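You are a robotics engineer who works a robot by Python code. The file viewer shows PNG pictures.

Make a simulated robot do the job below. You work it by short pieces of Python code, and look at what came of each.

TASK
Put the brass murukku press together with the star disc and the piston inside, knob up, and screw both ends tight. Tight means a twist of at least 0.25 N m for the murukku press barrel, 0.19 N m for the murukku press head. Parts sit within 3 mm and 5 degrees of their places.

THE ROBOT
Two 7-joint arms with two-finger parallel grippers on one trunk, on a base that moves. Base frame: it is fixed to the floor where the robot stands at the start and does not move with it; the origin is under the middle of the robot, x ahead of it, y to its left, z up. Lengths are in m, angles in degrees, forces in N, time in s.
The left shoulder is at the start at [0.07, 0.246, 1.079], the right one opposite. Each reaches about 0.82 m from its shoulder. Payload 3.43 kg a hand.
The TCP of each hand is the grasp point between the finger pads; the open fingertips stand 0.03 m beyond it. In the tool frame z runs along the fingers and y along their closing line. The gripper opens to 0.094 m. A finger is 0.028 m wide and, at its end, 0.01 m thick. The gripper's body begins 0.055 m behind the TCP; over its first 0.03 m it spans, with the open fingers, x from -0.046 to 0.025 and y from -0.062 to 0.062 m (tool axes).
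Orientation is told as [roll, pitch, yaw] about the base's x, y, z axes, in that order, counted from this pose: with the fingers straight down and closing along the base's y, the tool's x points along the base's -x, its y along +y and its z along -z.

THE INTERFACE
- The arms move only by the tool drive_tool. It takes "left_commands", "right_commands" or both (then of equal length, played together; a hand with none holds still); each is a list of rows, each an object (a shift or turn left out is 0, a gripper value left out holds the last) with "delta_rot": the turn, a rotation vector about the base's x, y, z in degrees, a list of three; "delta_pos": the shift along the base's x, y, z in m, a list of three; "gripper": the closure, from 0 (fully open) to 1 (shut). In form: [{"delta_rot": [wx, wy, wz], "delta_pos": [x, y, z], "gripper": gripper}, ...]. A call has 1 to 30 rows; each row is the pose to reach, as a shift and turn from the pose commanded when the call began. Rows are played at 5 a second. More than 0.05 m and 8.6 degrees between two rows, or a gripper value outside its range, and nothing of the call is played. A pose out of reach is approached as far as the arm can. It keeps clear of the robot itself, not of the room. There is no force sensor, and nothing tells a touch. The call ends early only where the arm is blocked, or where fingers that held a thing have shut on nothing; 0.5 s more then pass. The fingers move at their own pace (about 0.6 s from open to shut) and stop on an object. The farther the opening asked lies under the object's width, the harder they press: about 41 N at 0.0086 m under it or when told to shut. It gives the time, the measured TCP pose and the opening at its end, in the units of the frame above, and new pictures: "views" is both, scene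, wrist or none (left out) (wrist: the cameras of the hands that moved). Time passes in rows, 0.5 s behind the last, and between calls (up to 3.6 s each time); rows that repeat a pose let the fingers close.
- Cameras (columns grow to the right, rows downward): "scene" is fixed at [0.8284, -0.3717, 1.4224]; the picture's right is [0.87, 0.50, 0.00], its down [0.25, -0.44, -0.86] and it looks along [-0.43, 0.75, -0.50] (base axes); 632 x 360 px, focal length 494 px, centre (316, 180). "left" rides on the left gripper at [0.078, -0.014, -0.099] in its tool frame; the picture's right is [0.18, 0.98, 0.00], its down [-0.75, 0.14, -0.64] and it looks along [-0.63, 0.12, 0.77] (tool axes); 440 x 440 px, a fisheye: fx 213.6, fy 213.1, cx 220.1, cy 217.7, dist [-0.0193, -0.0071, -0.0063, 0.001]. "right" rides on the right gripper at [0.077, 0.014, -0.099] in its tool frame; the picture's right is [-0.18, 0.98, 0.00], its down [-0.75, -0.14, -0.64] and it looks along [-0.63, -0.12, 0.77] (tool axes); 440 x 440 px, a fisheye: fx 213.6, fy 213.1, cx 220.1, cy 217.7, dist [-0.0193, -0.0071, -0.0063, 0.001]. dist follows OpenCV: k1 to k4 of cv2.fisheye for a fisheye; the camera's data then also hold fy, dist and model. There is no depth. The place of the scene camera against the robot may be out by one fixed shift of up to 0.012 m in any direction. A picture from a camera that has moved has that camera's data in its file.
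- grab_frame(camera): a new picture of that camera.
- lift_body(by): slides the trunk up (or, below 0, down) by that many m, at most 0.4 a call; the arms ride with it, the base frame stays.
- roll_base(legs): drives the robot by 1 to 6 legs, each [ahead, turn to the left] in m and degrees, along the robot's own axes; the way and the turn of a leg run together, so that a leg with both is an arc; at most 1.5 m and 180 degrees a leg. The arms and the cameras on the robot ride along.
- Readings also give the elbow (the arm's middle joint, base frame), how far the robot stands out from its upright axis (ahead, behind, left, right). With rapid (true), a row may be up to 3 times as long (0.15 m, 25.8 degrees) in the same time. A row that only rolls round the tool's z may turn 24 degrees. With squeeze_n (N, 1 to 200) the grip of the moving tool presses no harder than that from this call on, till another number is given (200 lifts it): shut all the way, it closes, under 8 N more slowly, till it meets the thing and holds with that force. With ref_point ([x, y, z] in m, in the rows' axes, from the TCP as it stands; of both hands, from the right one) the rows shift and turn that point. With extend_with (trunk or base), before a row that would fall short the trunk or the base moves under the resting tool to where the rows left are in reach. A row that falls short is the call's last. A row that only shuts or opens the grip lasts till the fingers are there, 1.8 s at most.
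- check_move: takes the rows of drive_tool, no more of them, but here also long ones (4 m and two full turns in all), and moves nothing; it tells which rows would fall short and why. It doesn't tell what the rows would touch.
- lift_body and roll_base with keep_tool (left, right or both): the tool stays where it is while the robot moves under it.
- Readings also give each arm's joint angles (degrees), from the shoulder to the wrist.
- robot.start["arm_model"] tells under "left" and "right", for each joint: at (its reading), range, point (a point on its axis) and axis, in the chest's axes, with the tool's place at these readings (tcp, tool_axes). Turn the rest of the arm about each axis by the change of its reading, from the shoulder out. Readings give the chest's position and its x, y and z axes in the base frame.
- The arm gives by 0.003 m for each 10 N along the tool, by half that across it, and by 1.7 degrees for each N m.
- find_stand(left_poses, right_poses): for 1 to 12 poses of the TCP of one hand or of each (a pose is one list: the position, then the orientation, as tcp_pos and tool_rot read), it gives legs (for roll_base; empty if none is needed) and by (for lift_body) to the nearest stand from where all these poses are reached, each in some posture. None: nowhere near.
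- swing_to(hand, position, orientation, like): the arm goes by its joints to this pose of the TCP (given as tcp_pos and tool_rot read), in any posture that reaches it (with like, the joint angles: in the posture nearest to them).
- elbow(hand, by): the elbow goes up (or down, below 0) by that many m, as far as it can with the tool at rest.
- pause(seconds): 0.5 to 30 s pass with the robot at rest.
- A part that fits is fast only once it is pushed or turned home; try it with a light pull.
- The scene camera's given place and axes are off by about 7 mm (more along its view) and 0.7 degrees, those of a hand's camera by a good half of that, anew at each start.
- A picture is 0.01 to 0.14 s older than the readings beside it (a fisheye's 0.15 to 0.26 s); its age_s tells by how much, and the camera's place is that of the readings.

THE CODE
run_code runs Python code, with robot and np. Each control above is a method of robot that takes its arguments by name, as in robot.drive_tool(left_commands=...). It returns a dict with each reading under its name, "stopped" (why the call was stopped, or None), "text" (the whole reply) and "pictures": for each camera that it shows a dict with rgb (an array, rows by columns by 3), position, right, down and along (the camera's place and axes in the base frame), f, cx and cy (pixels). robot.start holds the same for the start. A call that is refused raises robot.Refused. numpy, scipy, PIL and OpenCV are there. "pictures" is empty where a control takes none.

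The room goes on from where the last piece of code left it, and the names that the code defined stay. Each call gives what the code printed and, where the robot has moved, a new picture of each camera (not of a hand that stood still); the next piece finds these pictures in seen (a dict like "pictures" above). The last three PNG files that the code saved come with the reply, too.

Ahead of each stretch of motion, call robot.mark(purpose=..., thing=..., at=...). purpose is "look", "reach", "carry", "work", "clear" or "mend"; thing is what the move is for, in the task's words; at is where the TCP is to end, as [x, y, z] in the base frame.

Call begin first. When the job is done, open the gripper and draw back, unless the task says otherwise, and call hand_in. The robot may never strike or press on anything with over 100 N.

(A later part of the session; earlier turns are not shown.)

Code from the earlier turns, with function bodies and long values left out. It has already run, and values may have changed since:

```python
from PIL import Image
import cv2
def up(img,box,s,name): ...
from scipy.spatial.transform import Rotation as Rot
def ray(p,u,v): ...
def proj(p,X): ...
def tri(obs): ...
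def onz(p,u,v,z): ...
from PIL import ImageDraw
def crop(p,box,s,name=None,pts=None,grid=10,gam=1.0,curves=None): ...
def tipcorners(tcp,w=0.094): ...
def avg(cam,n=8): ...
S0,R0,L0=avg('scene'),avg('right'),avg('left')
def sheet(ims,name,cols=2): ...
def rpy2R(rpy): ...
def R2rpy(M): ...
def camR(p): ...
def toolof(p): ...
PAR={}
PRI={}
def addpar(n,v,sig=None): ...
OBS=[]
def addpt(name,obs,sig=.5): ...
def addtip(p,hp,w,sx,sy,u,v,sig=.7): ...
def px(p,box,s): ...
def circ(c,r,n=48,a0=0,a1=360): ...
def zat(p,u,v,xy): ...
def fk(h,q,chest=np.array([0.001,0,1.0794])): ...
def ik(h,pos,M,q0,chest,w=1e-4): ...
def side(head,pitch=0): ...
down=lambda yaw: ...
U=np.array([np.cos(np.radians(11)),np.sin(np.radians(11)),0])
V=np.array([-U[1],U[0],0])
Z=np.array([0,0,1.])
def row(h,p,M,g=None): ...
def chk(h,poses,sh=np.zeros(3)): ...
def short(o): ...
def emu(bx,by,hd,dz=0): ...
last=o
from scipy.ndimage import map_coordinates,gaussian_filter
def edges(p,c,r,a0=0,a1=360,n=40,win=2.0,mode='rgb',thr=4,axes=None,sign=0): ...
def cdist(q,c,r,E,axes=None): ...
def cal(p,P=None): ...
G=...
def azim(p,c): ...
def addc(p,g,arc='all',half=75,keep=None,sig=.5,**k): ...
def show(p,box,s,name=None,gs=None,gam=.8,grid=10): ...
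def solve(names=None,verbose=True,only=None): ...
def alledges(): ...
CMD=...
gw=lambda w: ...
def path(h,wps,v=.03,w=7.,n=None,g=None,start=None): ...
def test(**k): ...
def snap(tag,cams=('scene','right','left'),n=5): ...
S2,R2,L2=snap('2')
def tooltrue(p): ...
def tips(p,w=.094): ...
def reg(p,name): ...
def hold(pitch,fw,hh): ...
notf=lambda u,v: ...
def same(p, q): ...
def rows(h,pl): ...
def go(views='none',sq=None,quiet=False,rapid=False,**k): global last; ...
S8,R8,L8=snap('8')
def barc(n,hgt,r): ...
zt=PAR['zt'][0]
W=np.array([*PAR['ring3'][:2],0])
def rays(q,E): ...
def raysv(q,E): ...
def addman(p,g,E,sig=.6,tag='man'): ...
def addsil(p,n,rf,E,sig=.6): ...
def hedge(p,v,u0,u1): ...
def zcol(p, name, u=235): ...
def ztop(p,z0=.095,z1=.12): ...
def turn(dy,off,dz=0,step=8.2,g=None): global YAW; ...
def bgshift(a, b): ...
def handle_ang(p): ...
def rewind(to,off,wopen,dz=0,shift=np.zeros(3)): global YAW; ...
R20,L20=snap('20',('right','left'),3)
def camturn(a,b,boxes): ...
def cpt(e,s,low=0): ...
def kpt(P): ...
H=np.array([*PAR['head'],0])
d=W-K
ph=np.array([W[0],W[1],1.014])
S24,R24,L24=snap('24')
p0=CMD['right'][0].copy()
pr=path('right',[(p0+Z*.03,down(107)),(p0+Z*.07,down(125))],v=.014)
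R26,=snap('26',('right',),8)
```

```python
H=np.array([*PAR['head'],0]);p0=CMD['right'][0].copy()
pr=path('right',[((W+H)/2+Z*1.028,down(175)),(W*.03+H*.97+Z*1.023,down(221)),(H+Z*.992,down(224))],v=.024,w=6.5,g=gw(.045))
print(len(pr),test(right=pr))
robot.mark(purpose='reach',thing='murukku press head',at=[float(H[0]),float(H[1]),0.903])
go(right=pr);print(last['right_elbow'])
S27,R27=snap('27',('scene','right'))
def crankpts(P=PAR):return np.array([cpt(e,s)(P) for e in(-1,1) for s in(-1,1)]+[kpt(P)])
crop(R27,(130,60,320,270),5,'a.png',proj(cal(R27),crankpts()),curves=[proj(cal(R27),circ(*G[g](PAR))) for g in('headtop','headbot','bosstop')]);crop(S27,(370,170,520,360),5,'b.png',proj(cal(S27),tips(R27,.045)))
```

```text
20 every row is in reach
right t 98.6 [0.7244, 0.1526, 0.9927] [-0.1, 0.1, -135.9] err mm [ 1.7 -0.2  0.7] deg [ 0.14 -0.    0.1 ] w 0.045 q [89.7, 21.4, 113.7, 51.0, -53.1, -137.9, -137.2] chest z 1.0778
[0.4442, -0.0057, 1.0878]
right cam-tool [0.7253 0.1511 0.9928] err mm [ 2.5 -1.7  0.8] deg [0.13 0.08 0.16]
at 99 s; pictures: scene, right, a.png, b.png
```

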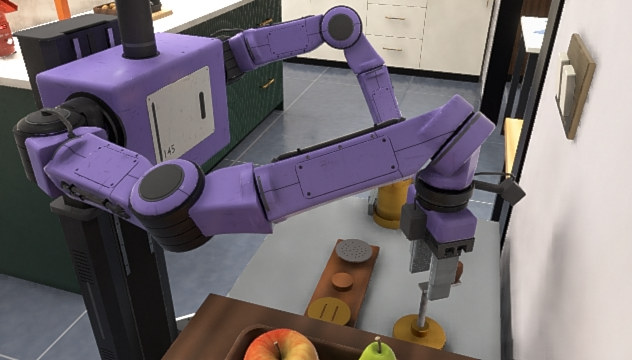

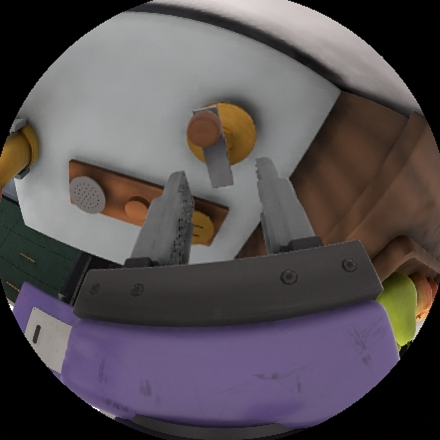

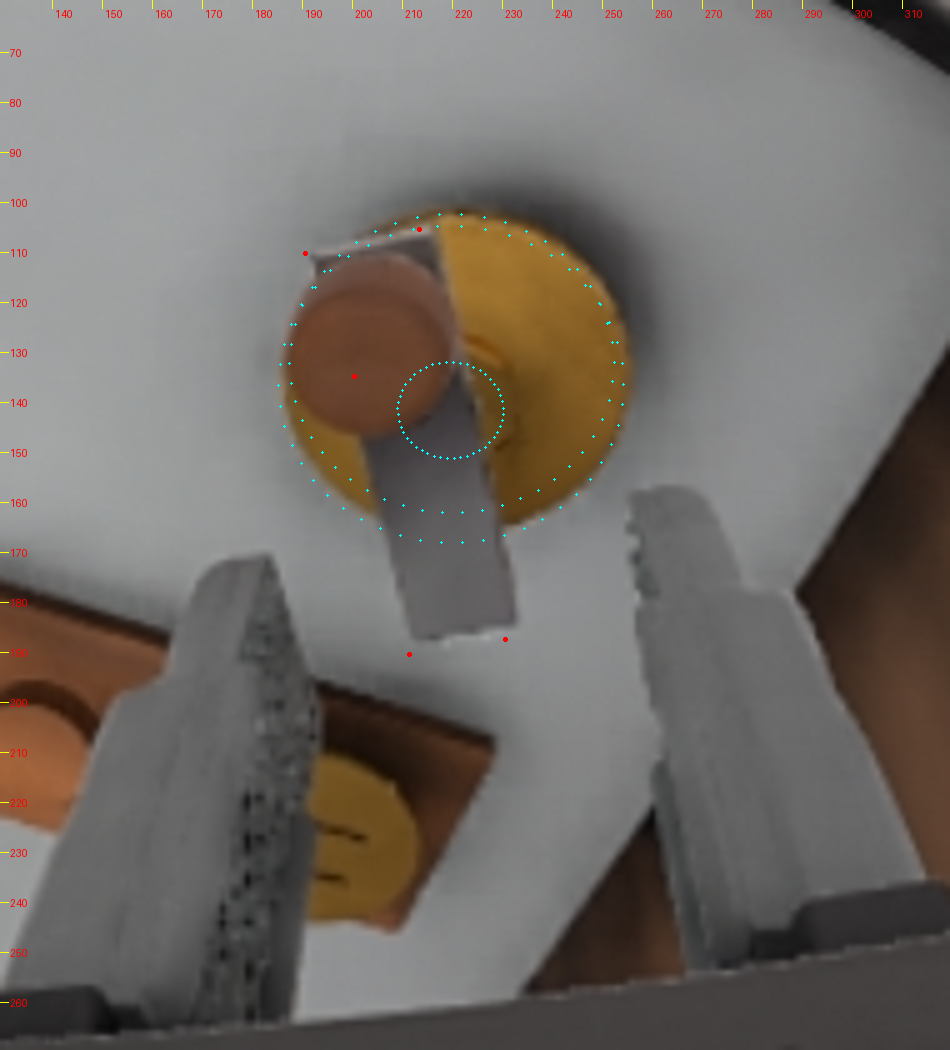

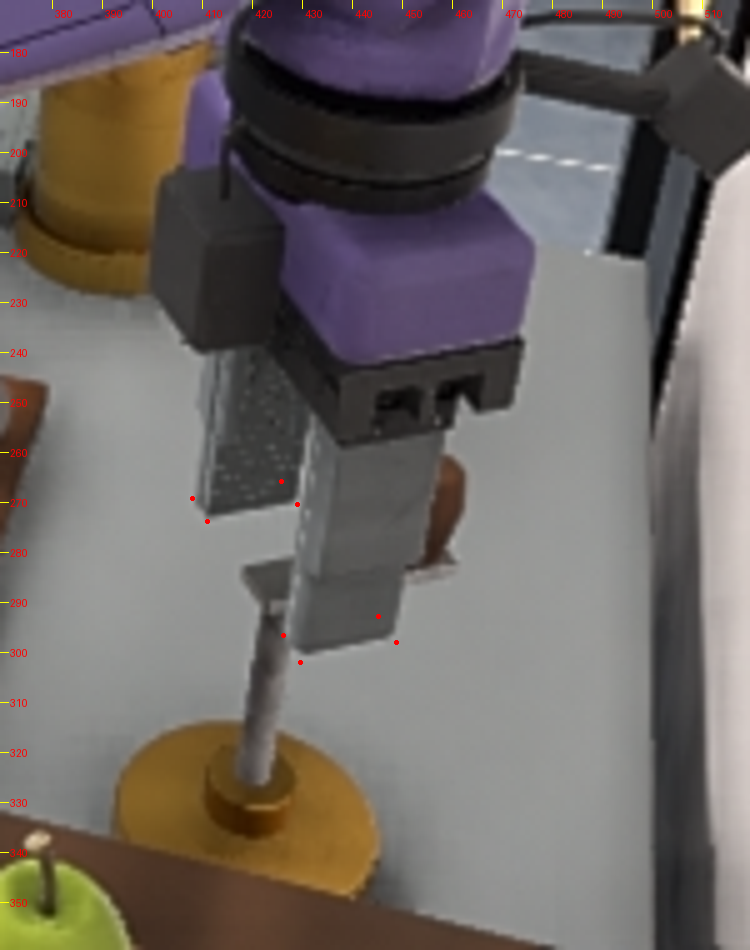

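```python
r=px(R27,(130,60),5)
for ob,fn in[(r(412,641),cpt(-1,1)),(r(519,623),cpt(-1,-1)),(r(312,262),cpt(1,1)),(r(439,235),cpt(1,-1)),(r(369,362),kpt)]:OBS.append((ob[0],fn,np.array(ob[1:]),.5,'crank'))
addpt('rk4',[r(497,738)] ,1.5) if 0 else None
s=px(S27,(370,170),5)
addtip(S27,R27,.045,-1,-1,*s(206,517)[1:]) if 0 else None
solve(['pn_R27'],False,[R27])
for it in range(3):
    addc(R27,'headtop',win=2.5,mode='b',sign=1,n=48,keep=lambda u,v:(u>232 and v>118) or (u<203 and v>143));addc(R27,'sieve',win=2.5);addc(R27,'r3bot','near',50,mode='b',sign=1)
    solve(['pn_R27','crank','ck','head','headd','boss'],it==2)
t,Tr=tooltrue(R27);print(t,(t-CMD['right'][0])*1000,Rot.from_matrix(Tr@CMD['right'][1].T).as_rotvec(degrees=True),'boss top in tool',Tr.T@(G['bosstop'](PAR)[0]-t),'crank',(crankpts()-t)@Tr,np.degrees(PAR['crank'][1]))
crop(R27,(130,60,320,270),5,'a.png',proj(cal(R27),crankpts()),curves=[proj(cal(R27),circ(*G[g](PAR))) for g in('headtop','bosstop')]+[proj(cal(R27),circ(kpt(PAR)-Z*.01,.008))])
body=[t+Tr@[x,y,z] for x in(-.025,.025) for y in(.05,) for z in(-.055,-.07,-.085,-.1)]
crop(S27,(395,190,490,310),8,'b.png',proj(cal(S27),np.r_[tips(R27,.045),body,crankpts()]))
```

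```text
rms 1.9
rms 0.88
rms 0.9
rms 0.9
crank [106.3 778.6   8.4  49.    7.8   4.1] +- [0.3 4.6 0.3 0.3 0.1 0.7]
ck [ 42.6 136.2] +- [0.3 0.6]
head [722.8 152.9] +- [0.1 0.1]
headd [37.1 16.4] +- [0.1 0.2]
boss [10.7 29.1] +- [0.1 0.3]
[0.7236 0.1516 0.9939] [ 0.8649 -1.2107  1.8765] [0.1473 0.1016 0.0553] boss top in tool [ 0.0003 -0.0011  0.114 ] crank [[-0.008   0.0065  0.0368]
 [-0.0082 -0.009   0.0368]
 [ 0.0494  0.006   0.0368]
 [ 0.0492 -0.0096  0.0369]
 [ 0.0429 -0.0018  0.0069]] 44.60836598674711
at 99 s; pictures: a.png, b.png
```

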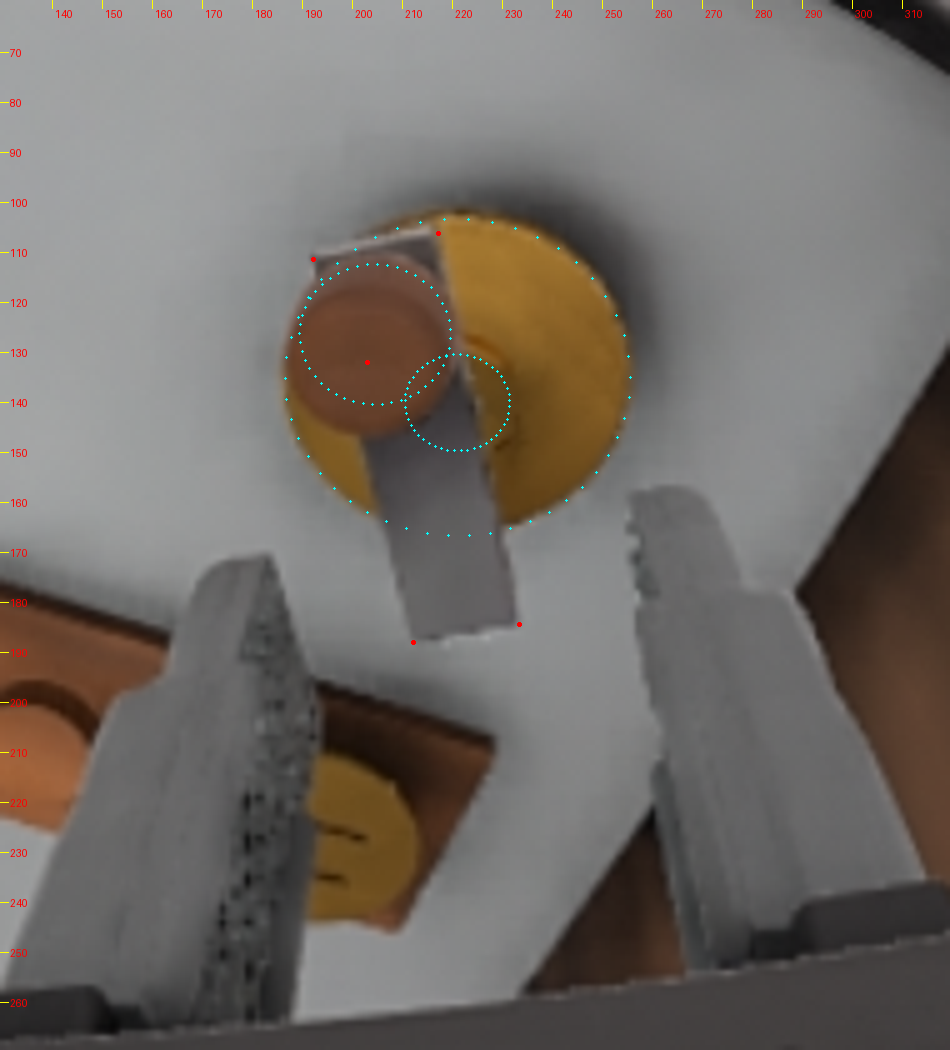

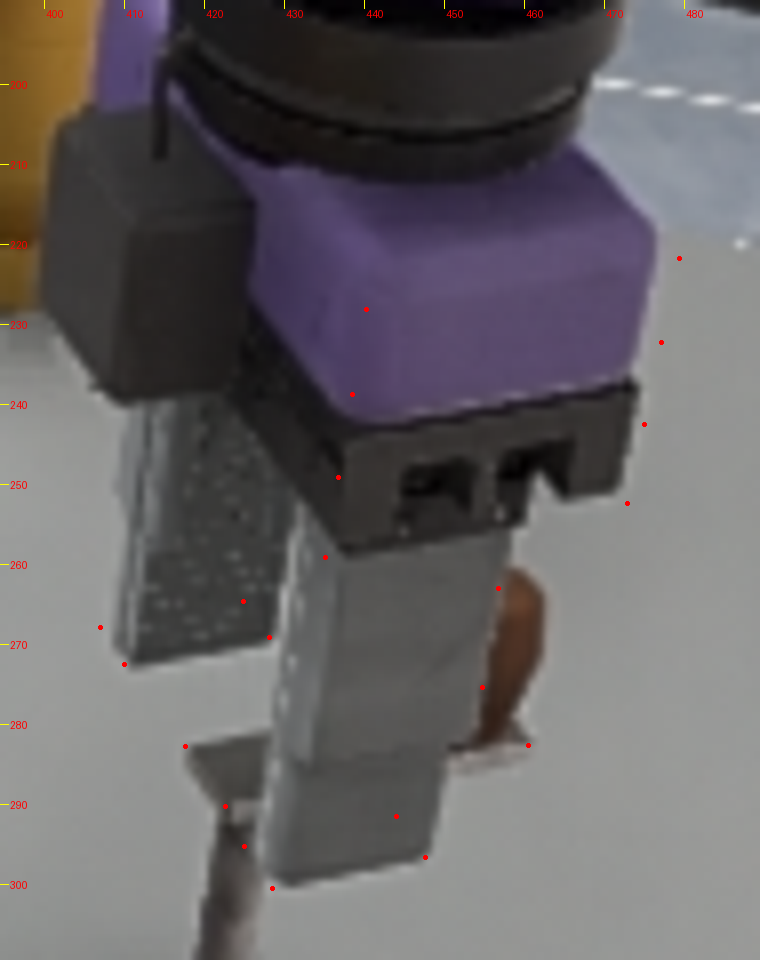

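```python
p0=CMD['right'][0].copy();c=np.array([-.0008,.0012,0])
go(right=path('right',[(p0+c-Z*.0905,down(224.5))],v=.014,g=gw(.036)));print(last['right_elbow'])
S28,R28,L28=snap('28');same(L28,L24)
crop(R28,(100,20,340,280),4,'a.png',proj(cal(R28),crankpts()),curves=[proj(cal(R28),circ(*G[g](PAR))) for g in('headtop','bosstop')]);crop(S28,(375,240,480,360),8,'b.png',proj(cal(S28),tips(R28,.036)));crop(L28,(145,20,225,120),9,'c.png',proj(cal(L28),tips(R28,.036)))
```

```text
right t 100.5 [0.7242, 0.1552, 0.9019] [-0.2, 0.0, -135.3] err mm [2.3 1.2 0.4] deg [0.14 0.14 0.2 ] w 0.0359 q [79.4, 23.4, 114.1, 55.8, -65.4, -125.2, -144.7] chest z 1.0809
[0.4401, -0.0173, 1.0431]
right cam-tool [0.7232 0.1543 0.9029] err mm [1.3 0.3 1.4] deg [-0.01  0.18  0.17]
left cam-tool [0.5684 0.452  0.8704] err mm [ 0.9 -1.3  0.6] deg [ 0.07  0.28 -0.06]
at 101 s; pictures: scene, right, a.png, b.png, c.png
```

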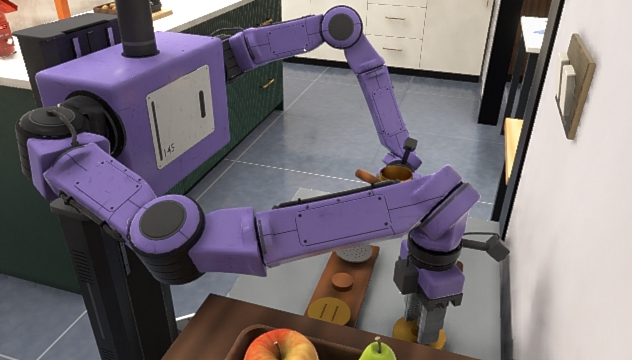

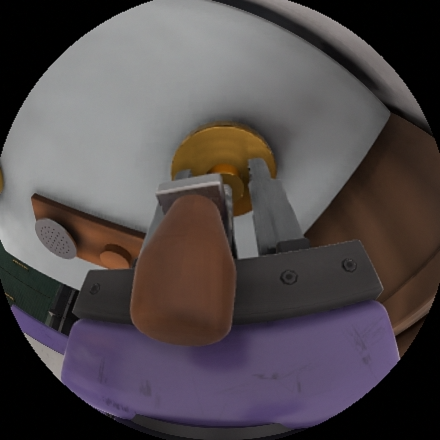

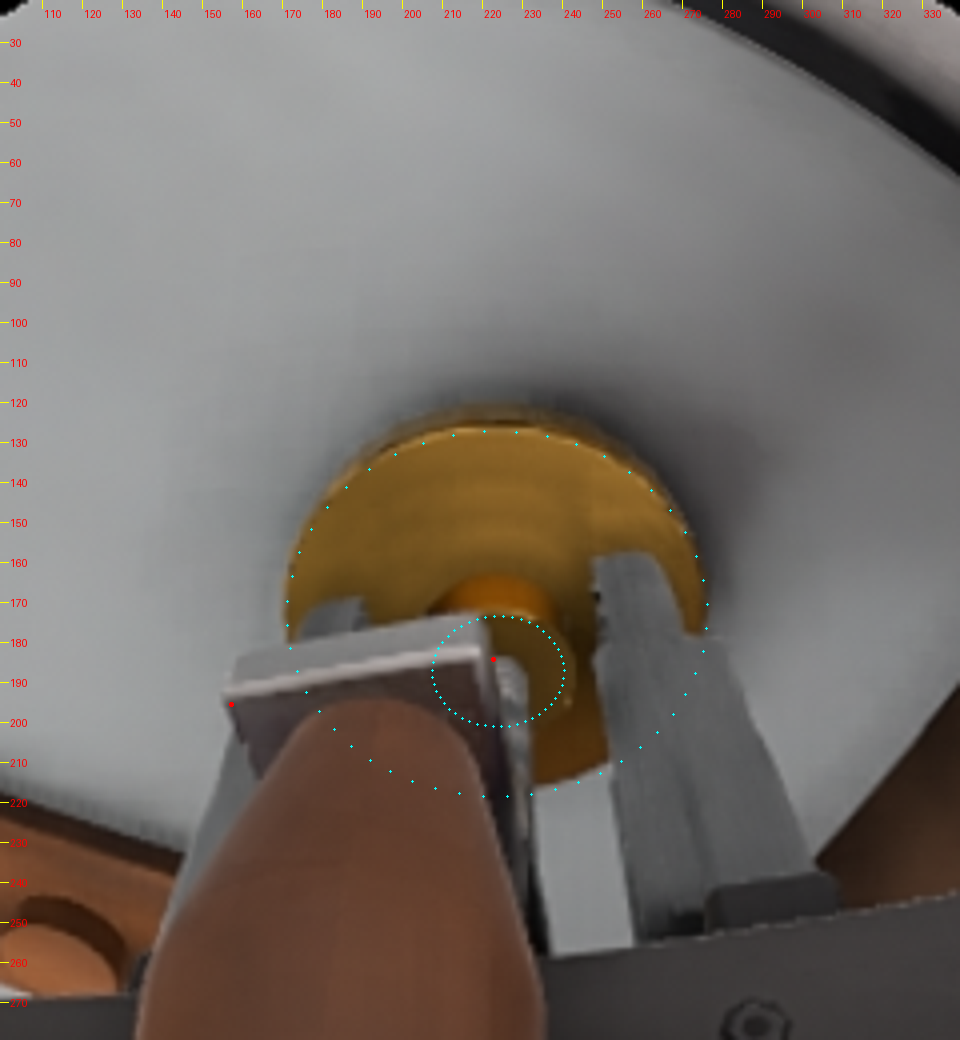

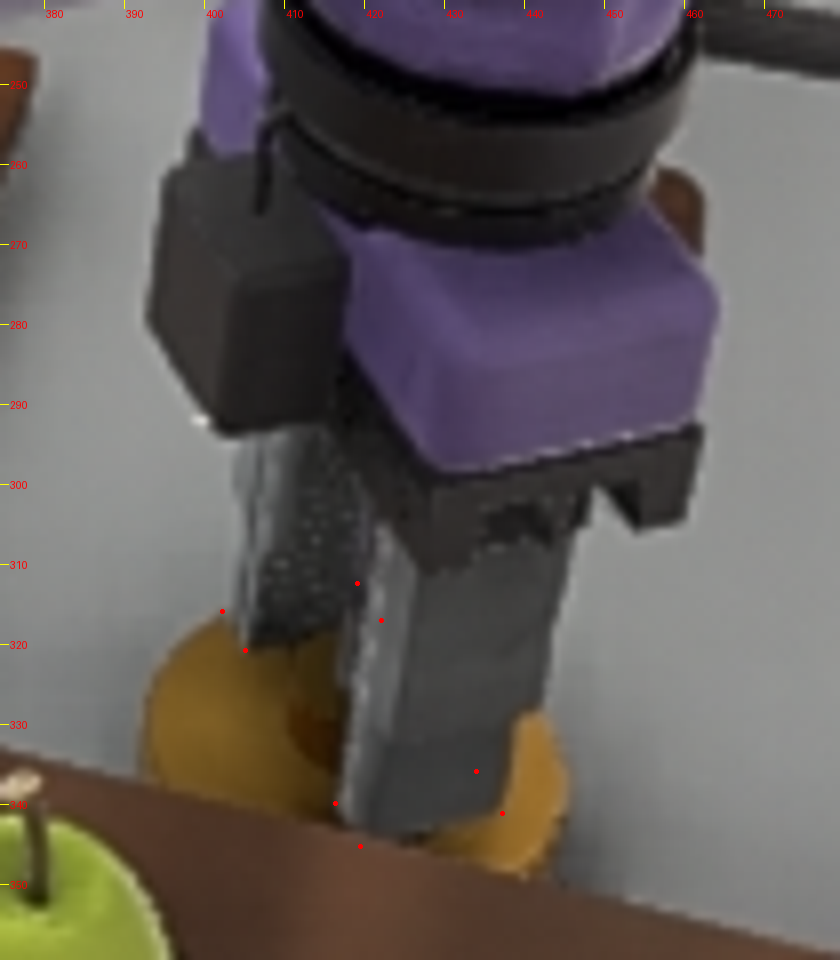

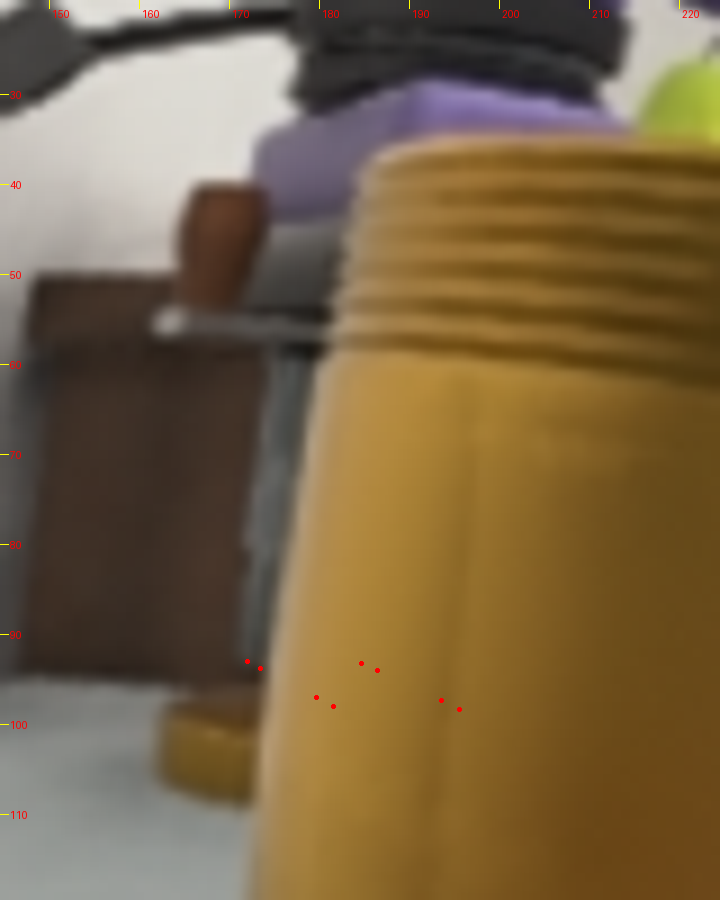

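```python
r=px(R28,(100,20),4)
for ob,fn in[(r(224,700),cpt(1,1)),(r(486,650),cpt(1,-1))]:OBS.append((ob[0],fn,np.array(ob[1:]),1.,'crank'))
for it in range(3):
    addc(R28,'headtop','near',60,win=2.5,mode='g',sign=-1);addc(R28,'sieve',win=2.5);addc(R28,'headbot','near',55,mode='y',sign=-1);addc(R28,'bossbot','near',50,mode='rgb')
    solve(['pn_R28','crank'],it==2)
t,Tr=tooltrue(R28);print(t,(t-CMD['right'][0])*1000,Rot.from_matrix(Tr@CMD['right'][1].T).as_rotvec(degrees=True),'boss top in tool',Tr.T@(G['bosstop'](PAR)[0]-t),'crank',(crankpts()-t)@Tr)
```

```text
rms 0.9
rms 0.91
rms 0.91
crank [106.5 780.    8.3  48.8   7.8   4.4] +- [0.2 3.  0.2 0.2 0.1 0.7]
[0.723  0.1537 0.9039] [ 1.1009 -0.3492  2.4138] [0.0022 0.2543 0.2102] boss top in tool [-0.0006  0.0005  0.024 ] crank [[-0.0092  0.0081 -0.0534]
 [-0.0092 -0.0076 -0.0533]
 [ 0.0479  0.0081 -0.0536]
 [ 0.0479 -0.0075 -0.0535]
 [ 0.0416  0.0002 -0.0832]]
at 101 s; pictures: none, as the robot has not moved
```

```python
pk=CMD['right'][0]+[-.0002,-.0006,-.001]
go(right=[(pk,down(224.5),gw(.029)),(pk,down(224.5),1.0)],sq=40)
assert .018<last['right_width']<.024
R29,=snap('29',('right',),4)
Wb=np.array([*G['b24top'](PAR)[0][:2],0]);d=Wb-H;ph=Wb+Z*1.0135
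robot.mark(purpose='carry',thing='murukku press head',at=[float(Wb[0]),float(Wb[1]),1.0])
pr=path('right',[(pk+Z*.03+d*.02,down(224.5)),(H+d*.5+Z*1.02,down(232)),(H+d*.97+Z*1.026,down(240)),(ph,down(240))],v=.02)
print(len(pr),test(right=pr))
go(right=pr);YAW=240
S30,R30,L30=snap('30');same(L30,L24)
sheet([crop(R29,(140,90,300,260),4),crop(R30,(140,90,300,260),4)],'a.png');crop(L30,(160,0,340,100),7,'b.png');crop(S30,(365,130,430,200),10,'c.png')
```

```text
right t 101.0 [0.723, 0.1545, 0.9014] [0.2, 0.0, -135.2] err mm [1.3 1.1 0.9] deg [-0.14 -0.14  0.3 ] w 0.0252 q [79.4, 23.6, 114.0, 56.1, -65.6, -125.1, -144.8] chest z 1.0809
Traceback (most recent call last):
  File "code59", line 4, in <module>
    assert .018<last['right_width']<.024
           ^^^^^^^^^^^^^^^^^^^^^^^^^^^^^
AssertionError
at 101 s; pictures: scene, right
```

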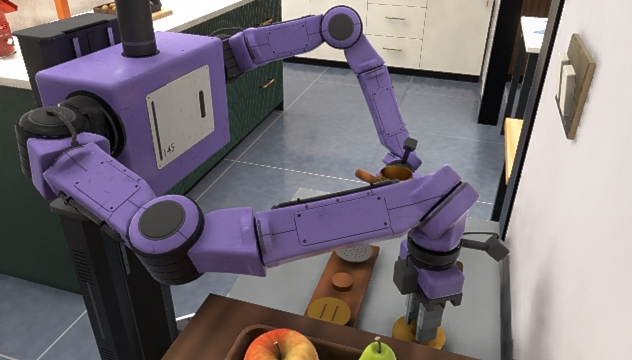

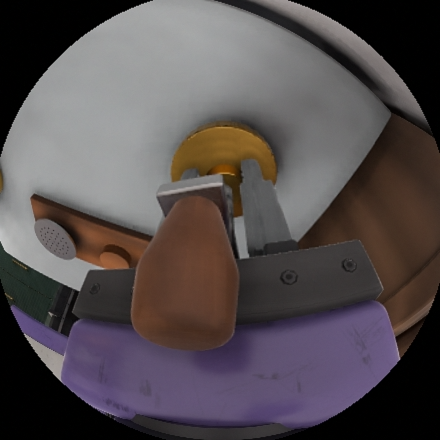

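```python
R29,=snap('29',('right',),6)
print(last['text'])
sheet([crop(R28,(170,140,275,215),7,None,proj(cal(R28),tips(R28,.0359)),gam=.7),crop(R29,(170,140,275,215),7,None,proj(cal(R29),tips(R29,.0252)),gam=.7),crop(R29,(170,140,275,215),7,None,proj(cal(R29),tips(R29,.022)),gam=.7),crop(R29,(190,190,295,265),7,gam=.7)],'a.png')
```

```text
right cam-tool [0.722  0.1537 0.9021] err mm [0.3 0.3 1.6] deg [-0.11 -0.06  0.16]
t: 101.0
left_tcp_pos: [0.5678, 0.4501, 0.8711]
left_tool_rot: [10.0, 88.9, 115.0]
left_width: 0.0753
left_joint angles: [113.0, 19.0, 8.6, 89.3, 104.8, -92.9, 53.3]
left_elbow: [0.3431, 0.6483, 1.1617]
right_tcp_pos: [0.723, 0.1545, 0.9014]
right_tool_rot: [0.2, 0.0, -135.2]
right_width: 0.0252
right_joint angles: [79.4, 23.6, 114.0, 56.1, -65.6, -125.1, -144.8]
right_elbow: [0.4401, -0.0173, 1.0431]
right joints allow a turn about the tool's z of: [360.0, -30.0]
trunk travel left (down, up): [-0.659, 0.181]
robot x, y, heading: [0.0568, 0.2703, 7.7]
stands out: [0.744, 0.272, 0.4, 0.414]
chest position: [0.0548, 0.2713, 1.0809]
chest axes: [[0.9915, 0.1298, -0.0002], [-0.1298, 0.9915, -0.0004], [0.0002, 0.0004, 1.0]]
at 101 s; pictures: a.png
```

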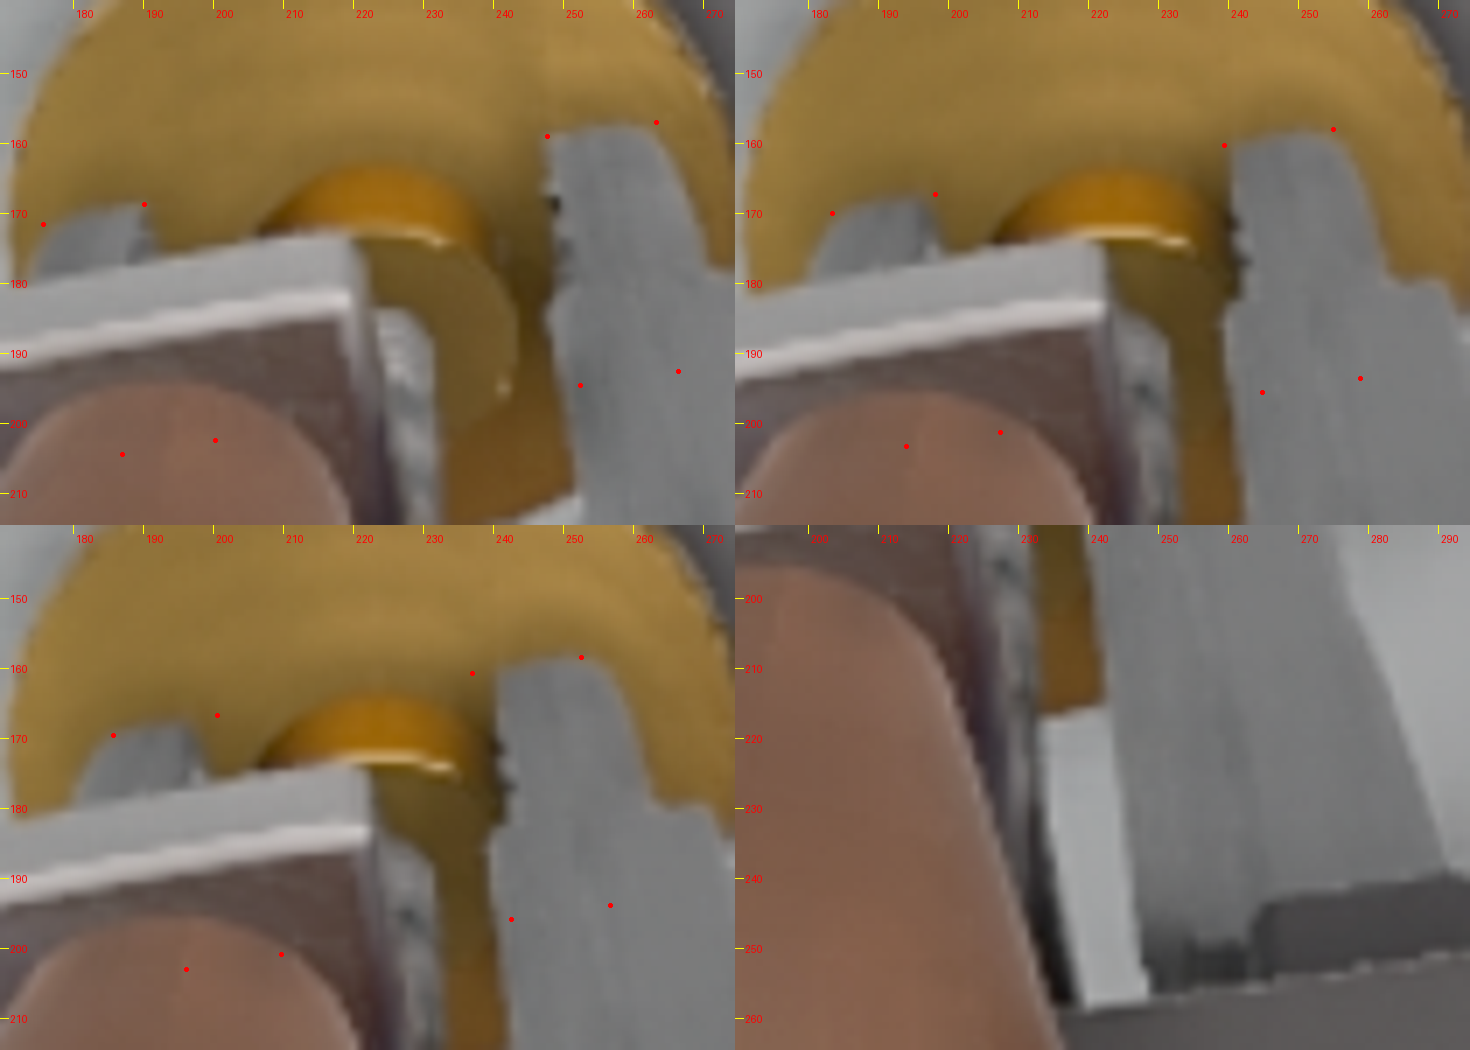

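```python
Wb=np.array([*G['b24top'](PAR)[0][:2],0]);d=Wb-H;ph=Wb+Z*1.0135
robot.mark(purpose='carry',thing='murukku press head',at=[float(Wb[0]),float(Wb[1]),1.0])
pr=path('right',[(pk+Z*.03+d*.02,down(224.5)),(H+d*.5+Z*1.02,down(232)),(H+d*.97+Z*1.026,down(240)),(ph,down(240))],v=.02)
print(len(pr),test(right=pr))
go(right=pr);YAW=240
S30,R30,L30=snap('30');same(L30,L24)
sheet([crop(R29,(140,90,300,260),4),crop(R30,(140,90,300,260),4)],'a.png');crop(L30,(160,0,340,100),7,'b.png');crop(S30,(365,130,430,200),10,'c.png')
```

```text
22 every row is in reach
right t 106.0 [0.5746, 0.4313, 1.013] [0.2, 0.1, -119.9] err mm [ 1.3 -0.1 -0.5] deg [-0.01 -0.22  0.1 ] w 0.0251 q [95.2, -8.8, 107.4, 51.6, -46.5, -134.7, -122.2] chest z 1.0804
right cam-tool [0.5749 0.4308 1.0141] err mm [ 1.7 -0.5  0.6] deg [-0.11 -0.16 -0.01]
left cam-tool [0.5683 0.452  0.8705] err mm [ 0.9 -1.2  0.7] deg [ 0.04  0.29 -0.07]
at 106 s; pictures: scene, right, a.png, b.png, c.png
```

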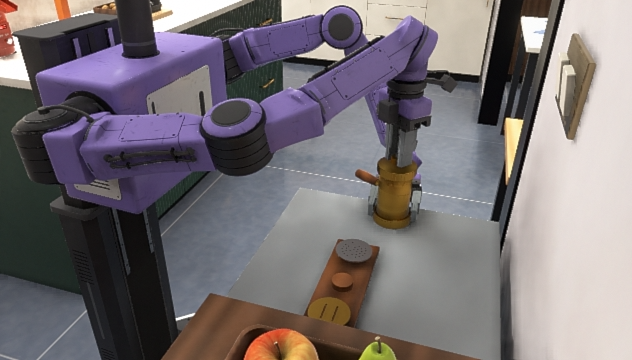

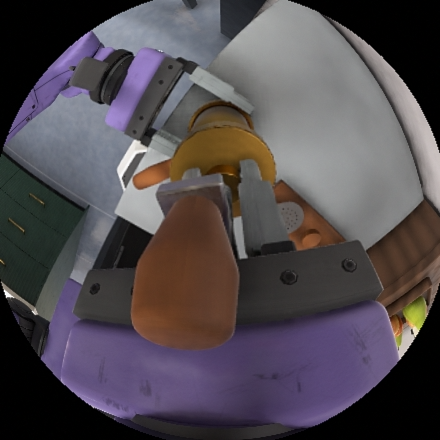

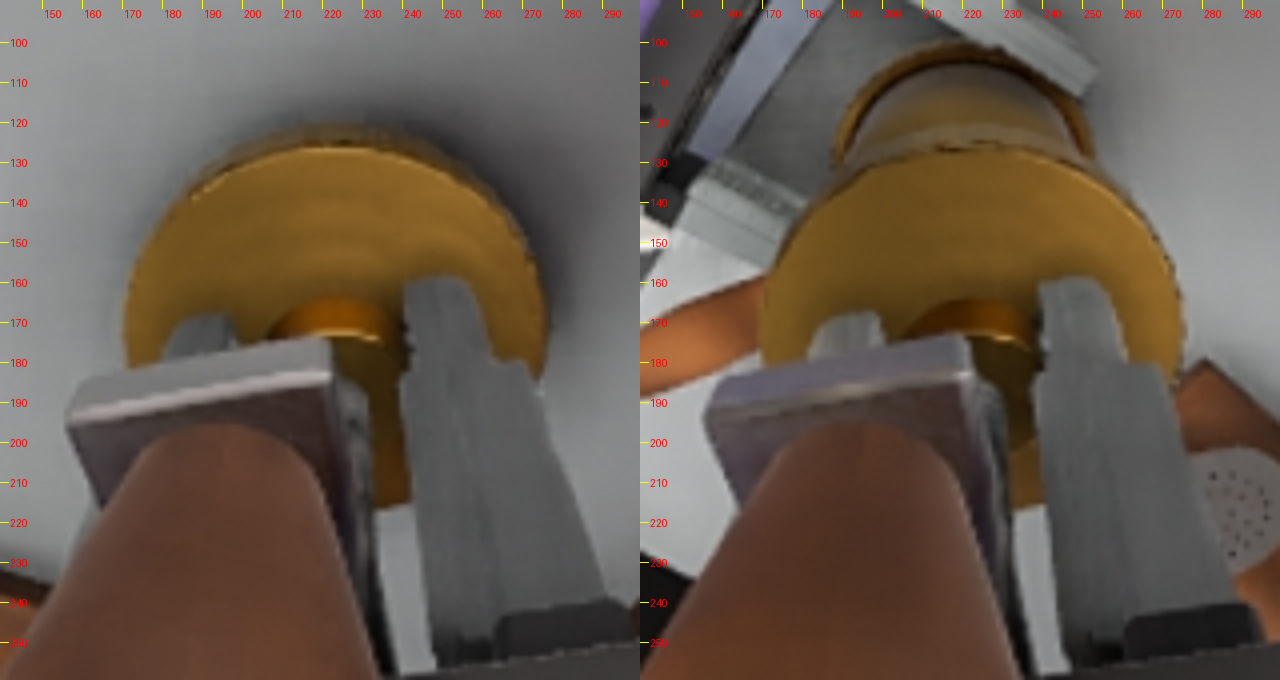

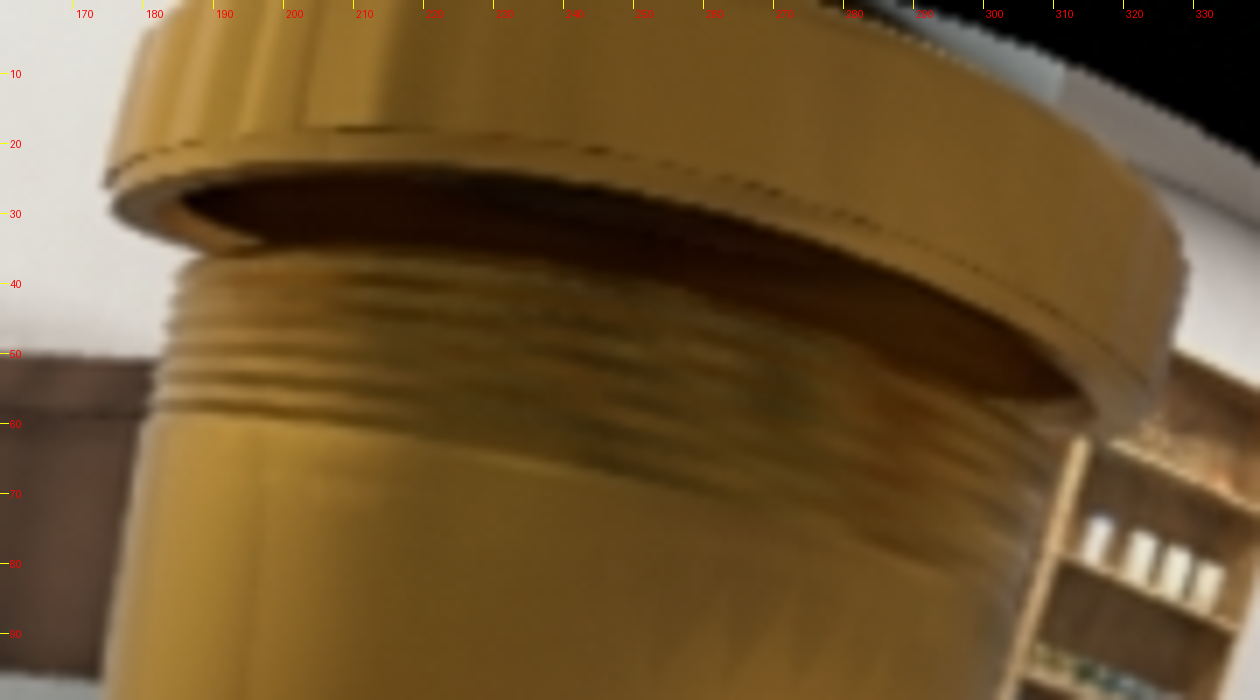

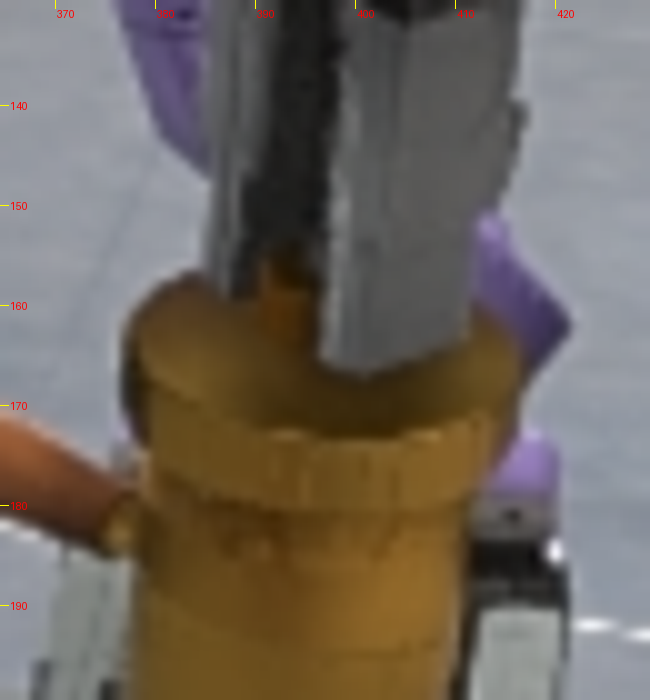

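```python
addpar('h30',[Wb[0],Wb[1],.961,0,0],[.01,.01,.01,.002,.002]);addpar('hr',[.0378,.033,.0015,.0015],[.0002,.001,.001,.0005])
G['h30top']=barc('h30',.0164,.0371);G['h30bot']=barc('h30',0.0005,.0372)
G['h30in']=lambda P:(P['h30'][:3]+Z*P['hr'][2],P['hr'][1]);G['h30k']=lambda P:(P['h30'][:3]+Z*P['hr'][3],P['hr'][0])
l=px(L30,(160,0),7)
addsil(L30,'h30',lambda P:P['hr'][0],[hedge(L30,v,int(u-3),int(u+4)) for v,u in[(8,178.7),(13,177.5),(18,176),(23,175),(40,329),(44,328),(48,327)]],.4)
addman(L30,'h30in',[l(*q)[1:] for q in[(183,201),(215,183),(300,169),(420,167),(600,188),(800,240),(950,307),(1050,368),(1080,397),(1000,398),(240,230)]],.5)
addman(L30,'h30k',[l(*q)[1:] for q in[(106,183),(170,148),(260,133),(365,128),(595,150),(775,192),(885,232),(1080,347)]],.5)
for it in range(3):
    addc(R30,'h30top','near',60,win=2.5,mode='g',sign=-1);addc(R30,'h30top',(130,165),win=2.5,mode='b',sign=1);addc(R30,'h30top',(-35,0),win=2.5,mode='b',sign=1);addc(R30,'r3in',(55,125),mode='g',sign=1,win=2);addc(R30,'sieve',win=2.5,keep=lambda u,v:u>288)
    addc(S30,'h30top','far',90,mode='b',keep=lambda u,v:u<384 or u>413);addc(S30,'h30bot','near',60,mode='g',sign=-1)
    solve(['pn_R30','h30','hr'],it==2,[R30,L30,S30])
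print('offset',(PAR['h30'][:3]-G['b24top'](PAR)[0])*1000)
t,Tr=tooltrue(R30);print(t,(t-CMD['right'][0])*1000,'head in tool',Tr.T@(PAR['h30'][:3]-t))
show(R30,(160,90,310,240),6,'a.png');show(L30,(160,0,340,100),7,'b.png',gs=['h30in','h30k','b24top'])
```

```text
rms 0.85
rms 0.89
rms 0.92
h30 [573.7 430.1 961.1   0.2   0. ] +- [0.1 0.3 0.3 2.  2. ]
hr [38.3 32.6  1.2  2.2] +- [0.1 0.2 0.3 0.3]
offset [ 0.393  -1.2732  4.1796]
[0.5737 0.431  1.0128] [ 0.3987 -0.3364 -0.6807] head in tool [-0.0008  0.0002  0.0517]
at 106 s; pictures: a.png, b.png
```

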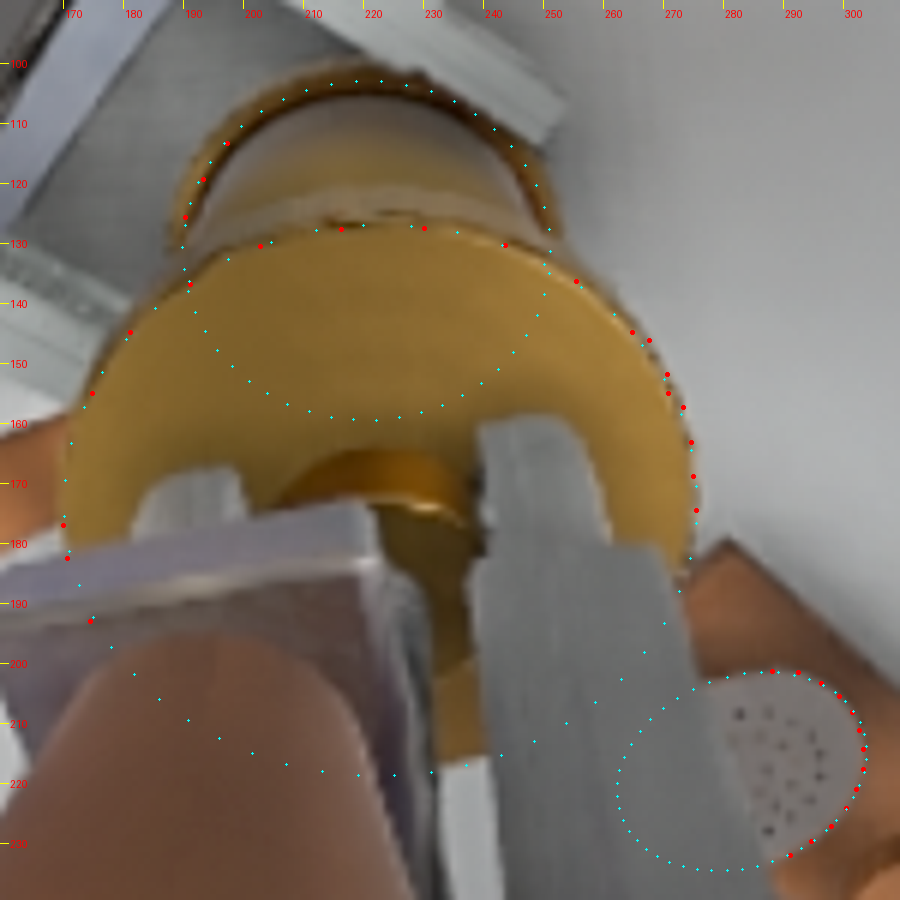

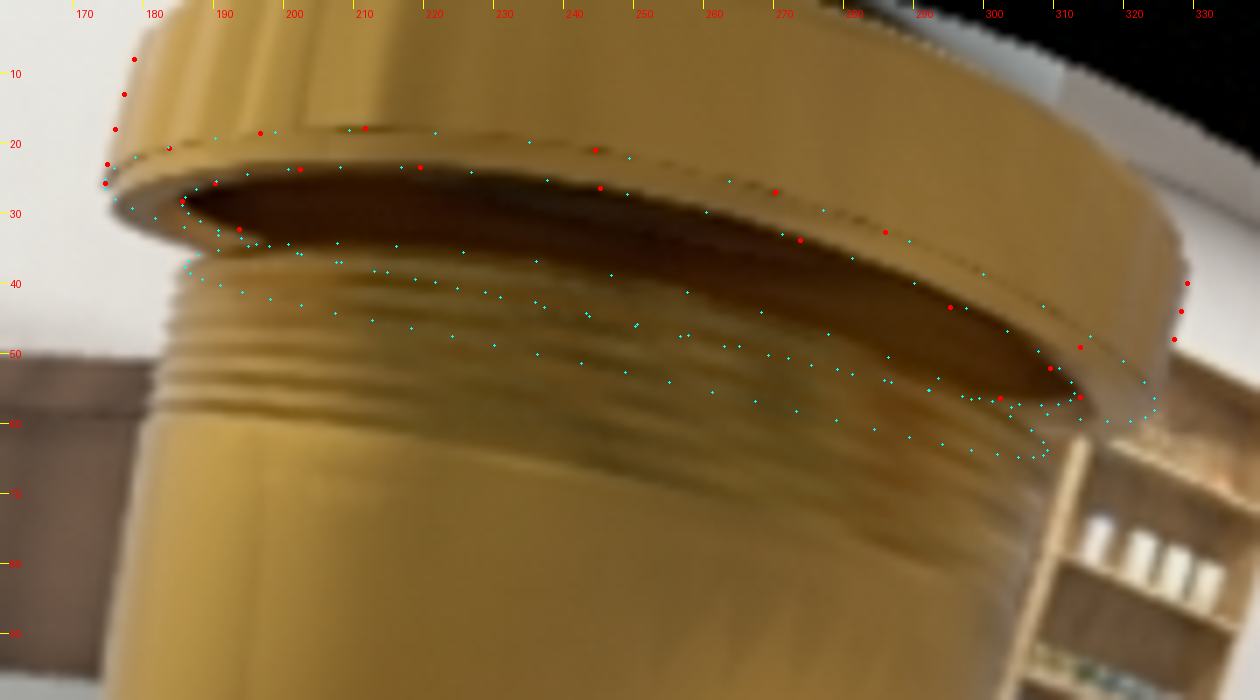

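```python
p0=CMD['right'][0].copy();c=np.array([-.0004,.0011,0])
go(right=path('right',[(p0+c-Z*.003,down(240)),(p0+c-Z*.0135,down(240))],v=.0025))
R31,L31=snap('31',('right','left'),4);same(L31,L24)
def zcol2(p,name,rad=.038,z0=.085,z1=.13):
    q=cal(p);zs=np.arange(z1,z0,-.0001);az=np.radians(azim(p,Wb)+np.linspace(-65,65,300))
    X=np.array([[Wb[0]+rad*np.cos(a),Wb[1]+rad*np.sin(a),zt+z] for z in zs for a in az]);uv=proj(q,X)
    im=np.stack([map_coordinates(p['flt'][...,j],[uv[:,1],uv[:,0]],order=1) for j in range(3)],1).reshape(len(zs),300,3)
    I=Image.fromarray(np.clip(im*1.4,0,255).astype(np.uint8));d=ImageDraw.Draw(I)
    for z in range(86,130,2):
        y=(130-z)*10;d.line([0,y,8,y],fill=(255,255,255));d.text((10,y-5),str(z),fill=(255,255,255))
    d.text((130,2),name,fill=(255,255,255));return I
sheet([zcol2(L30,'30'),zcol2(L31,'31')],'a.png');sheet([crop(R30,(140,90,300,260),4),crop(R31,(140,90,300,260),4)],'b.png')
```

```text
right t 107.6 [0.573, 0.4319, 1.0015] [0.1, 0.1, -119.8] err mm [ 0.1 -0.6  1.5] deg [ 0.04 -0.14  0.2 ] w 0.0252 q [94.0, -8.1, 106.8, 53.1, -47.8, -133.2, -122.7] chest z 1.0804
right cam-tool [0.574  0.431  1.0019] err mm [ 1.1 -1.4  1.9] deg [-0.02 -0.07  0.09]
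left cam-tool [0.5681 0.4518 0.8705] err mm [ 0.7 -1.5  0.8] deg [ 0.01  0.11 -0.14]
at 108 s; pictures: scene, right, left, a.png, b.png
```

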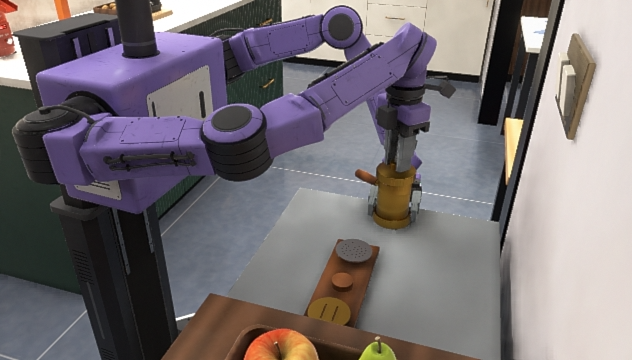

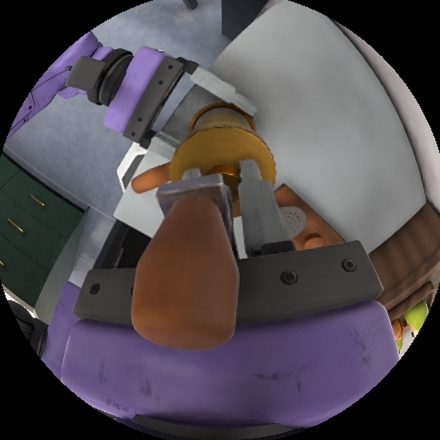

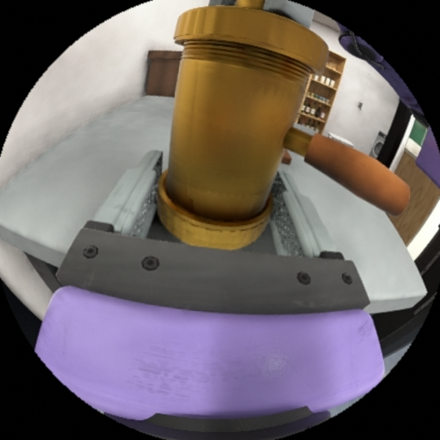

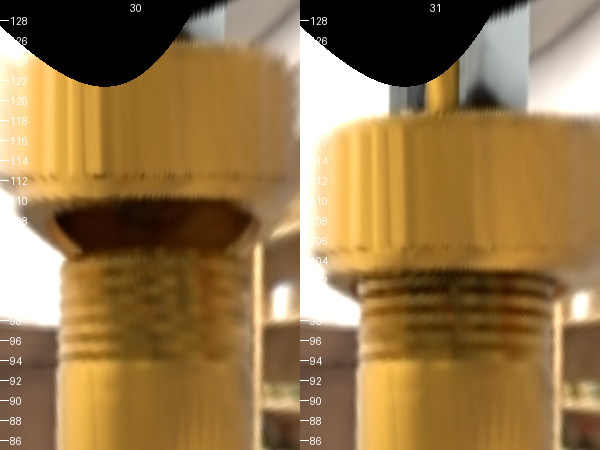

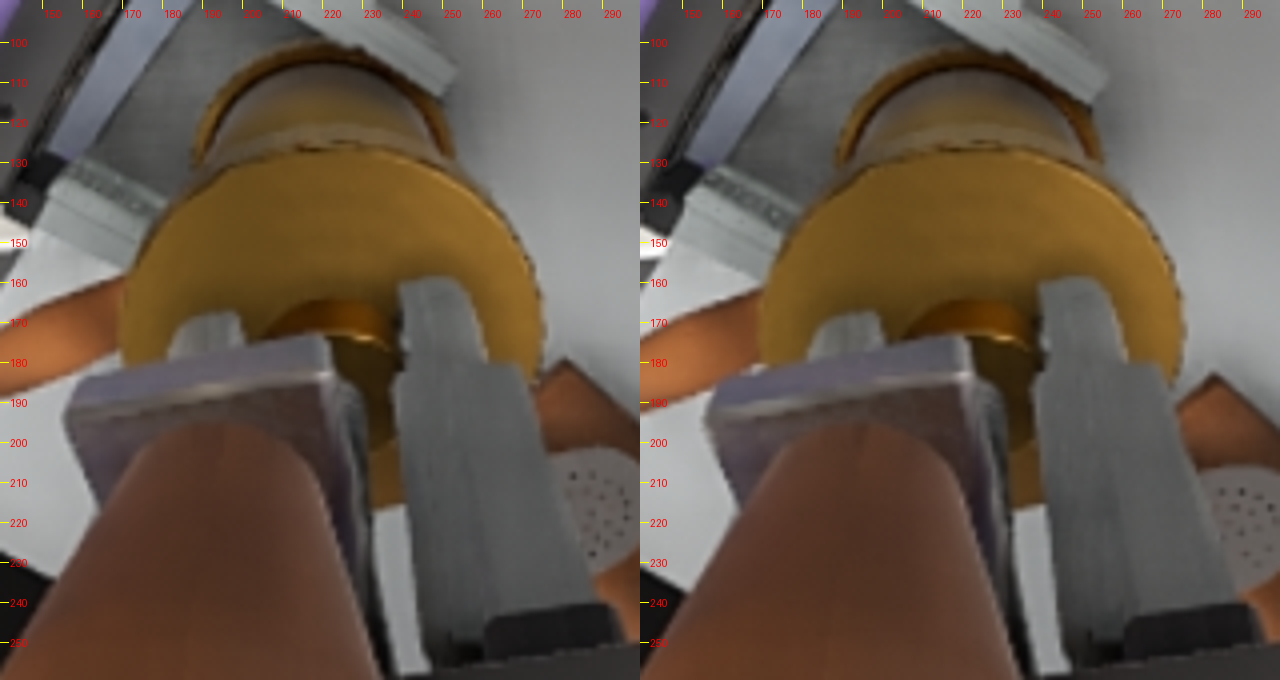

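```python
r0=px(R30,(140,90),4);r1=px(R31,(140,90),4)
PRI['pn_R31']=(np.zeros(6),np.array([.002,.002,.01,.002,.002,.002]))
for it in range(4):
    addc(R31,'r3in',(55,125),mode='g',sign=1,win=2);addc(R31,'sieve',win=3,keep=lambda u,v:u>288)
    solve(['pn_R31'],False,[R31])
print(tooltrue(R30)[0],tooltrue(R31)[0],PAR['pn_R31']*1000)
A=cv2.cvtColor(R30['rgb'],cv2.COLOR_RGB2GRAY);Bq=cv2.cvtColor(R31['rgb'],cv2.COLOR_RGB2GRAY)
S31=avg('scene',3)
sheet([crop(L30,(160,0,340,110),4),crop(L31,(160,0,340,110),4),crop(S30,(355,135,445,200),8),crop(S31,(355,135,445,200),8)],'a.png')
sheet([show(R30,(120,60,370,270),3,gs=['sieve','r3in','slot']),show(R31,(120,60,370,270),3,gs=['sieve','r3in','slot'])],'b.png')
```

```text
rms 0.88
rms 0.88
rms 0.89
rms 0.89
[0.5737 0.431  1.0128] [0.5739 0.4323 1.0042] [-0.1724  1.2185  2.3927  0.6859 -0.2882  0.5044]
at 108 s; pictures: a.png, b.png
```

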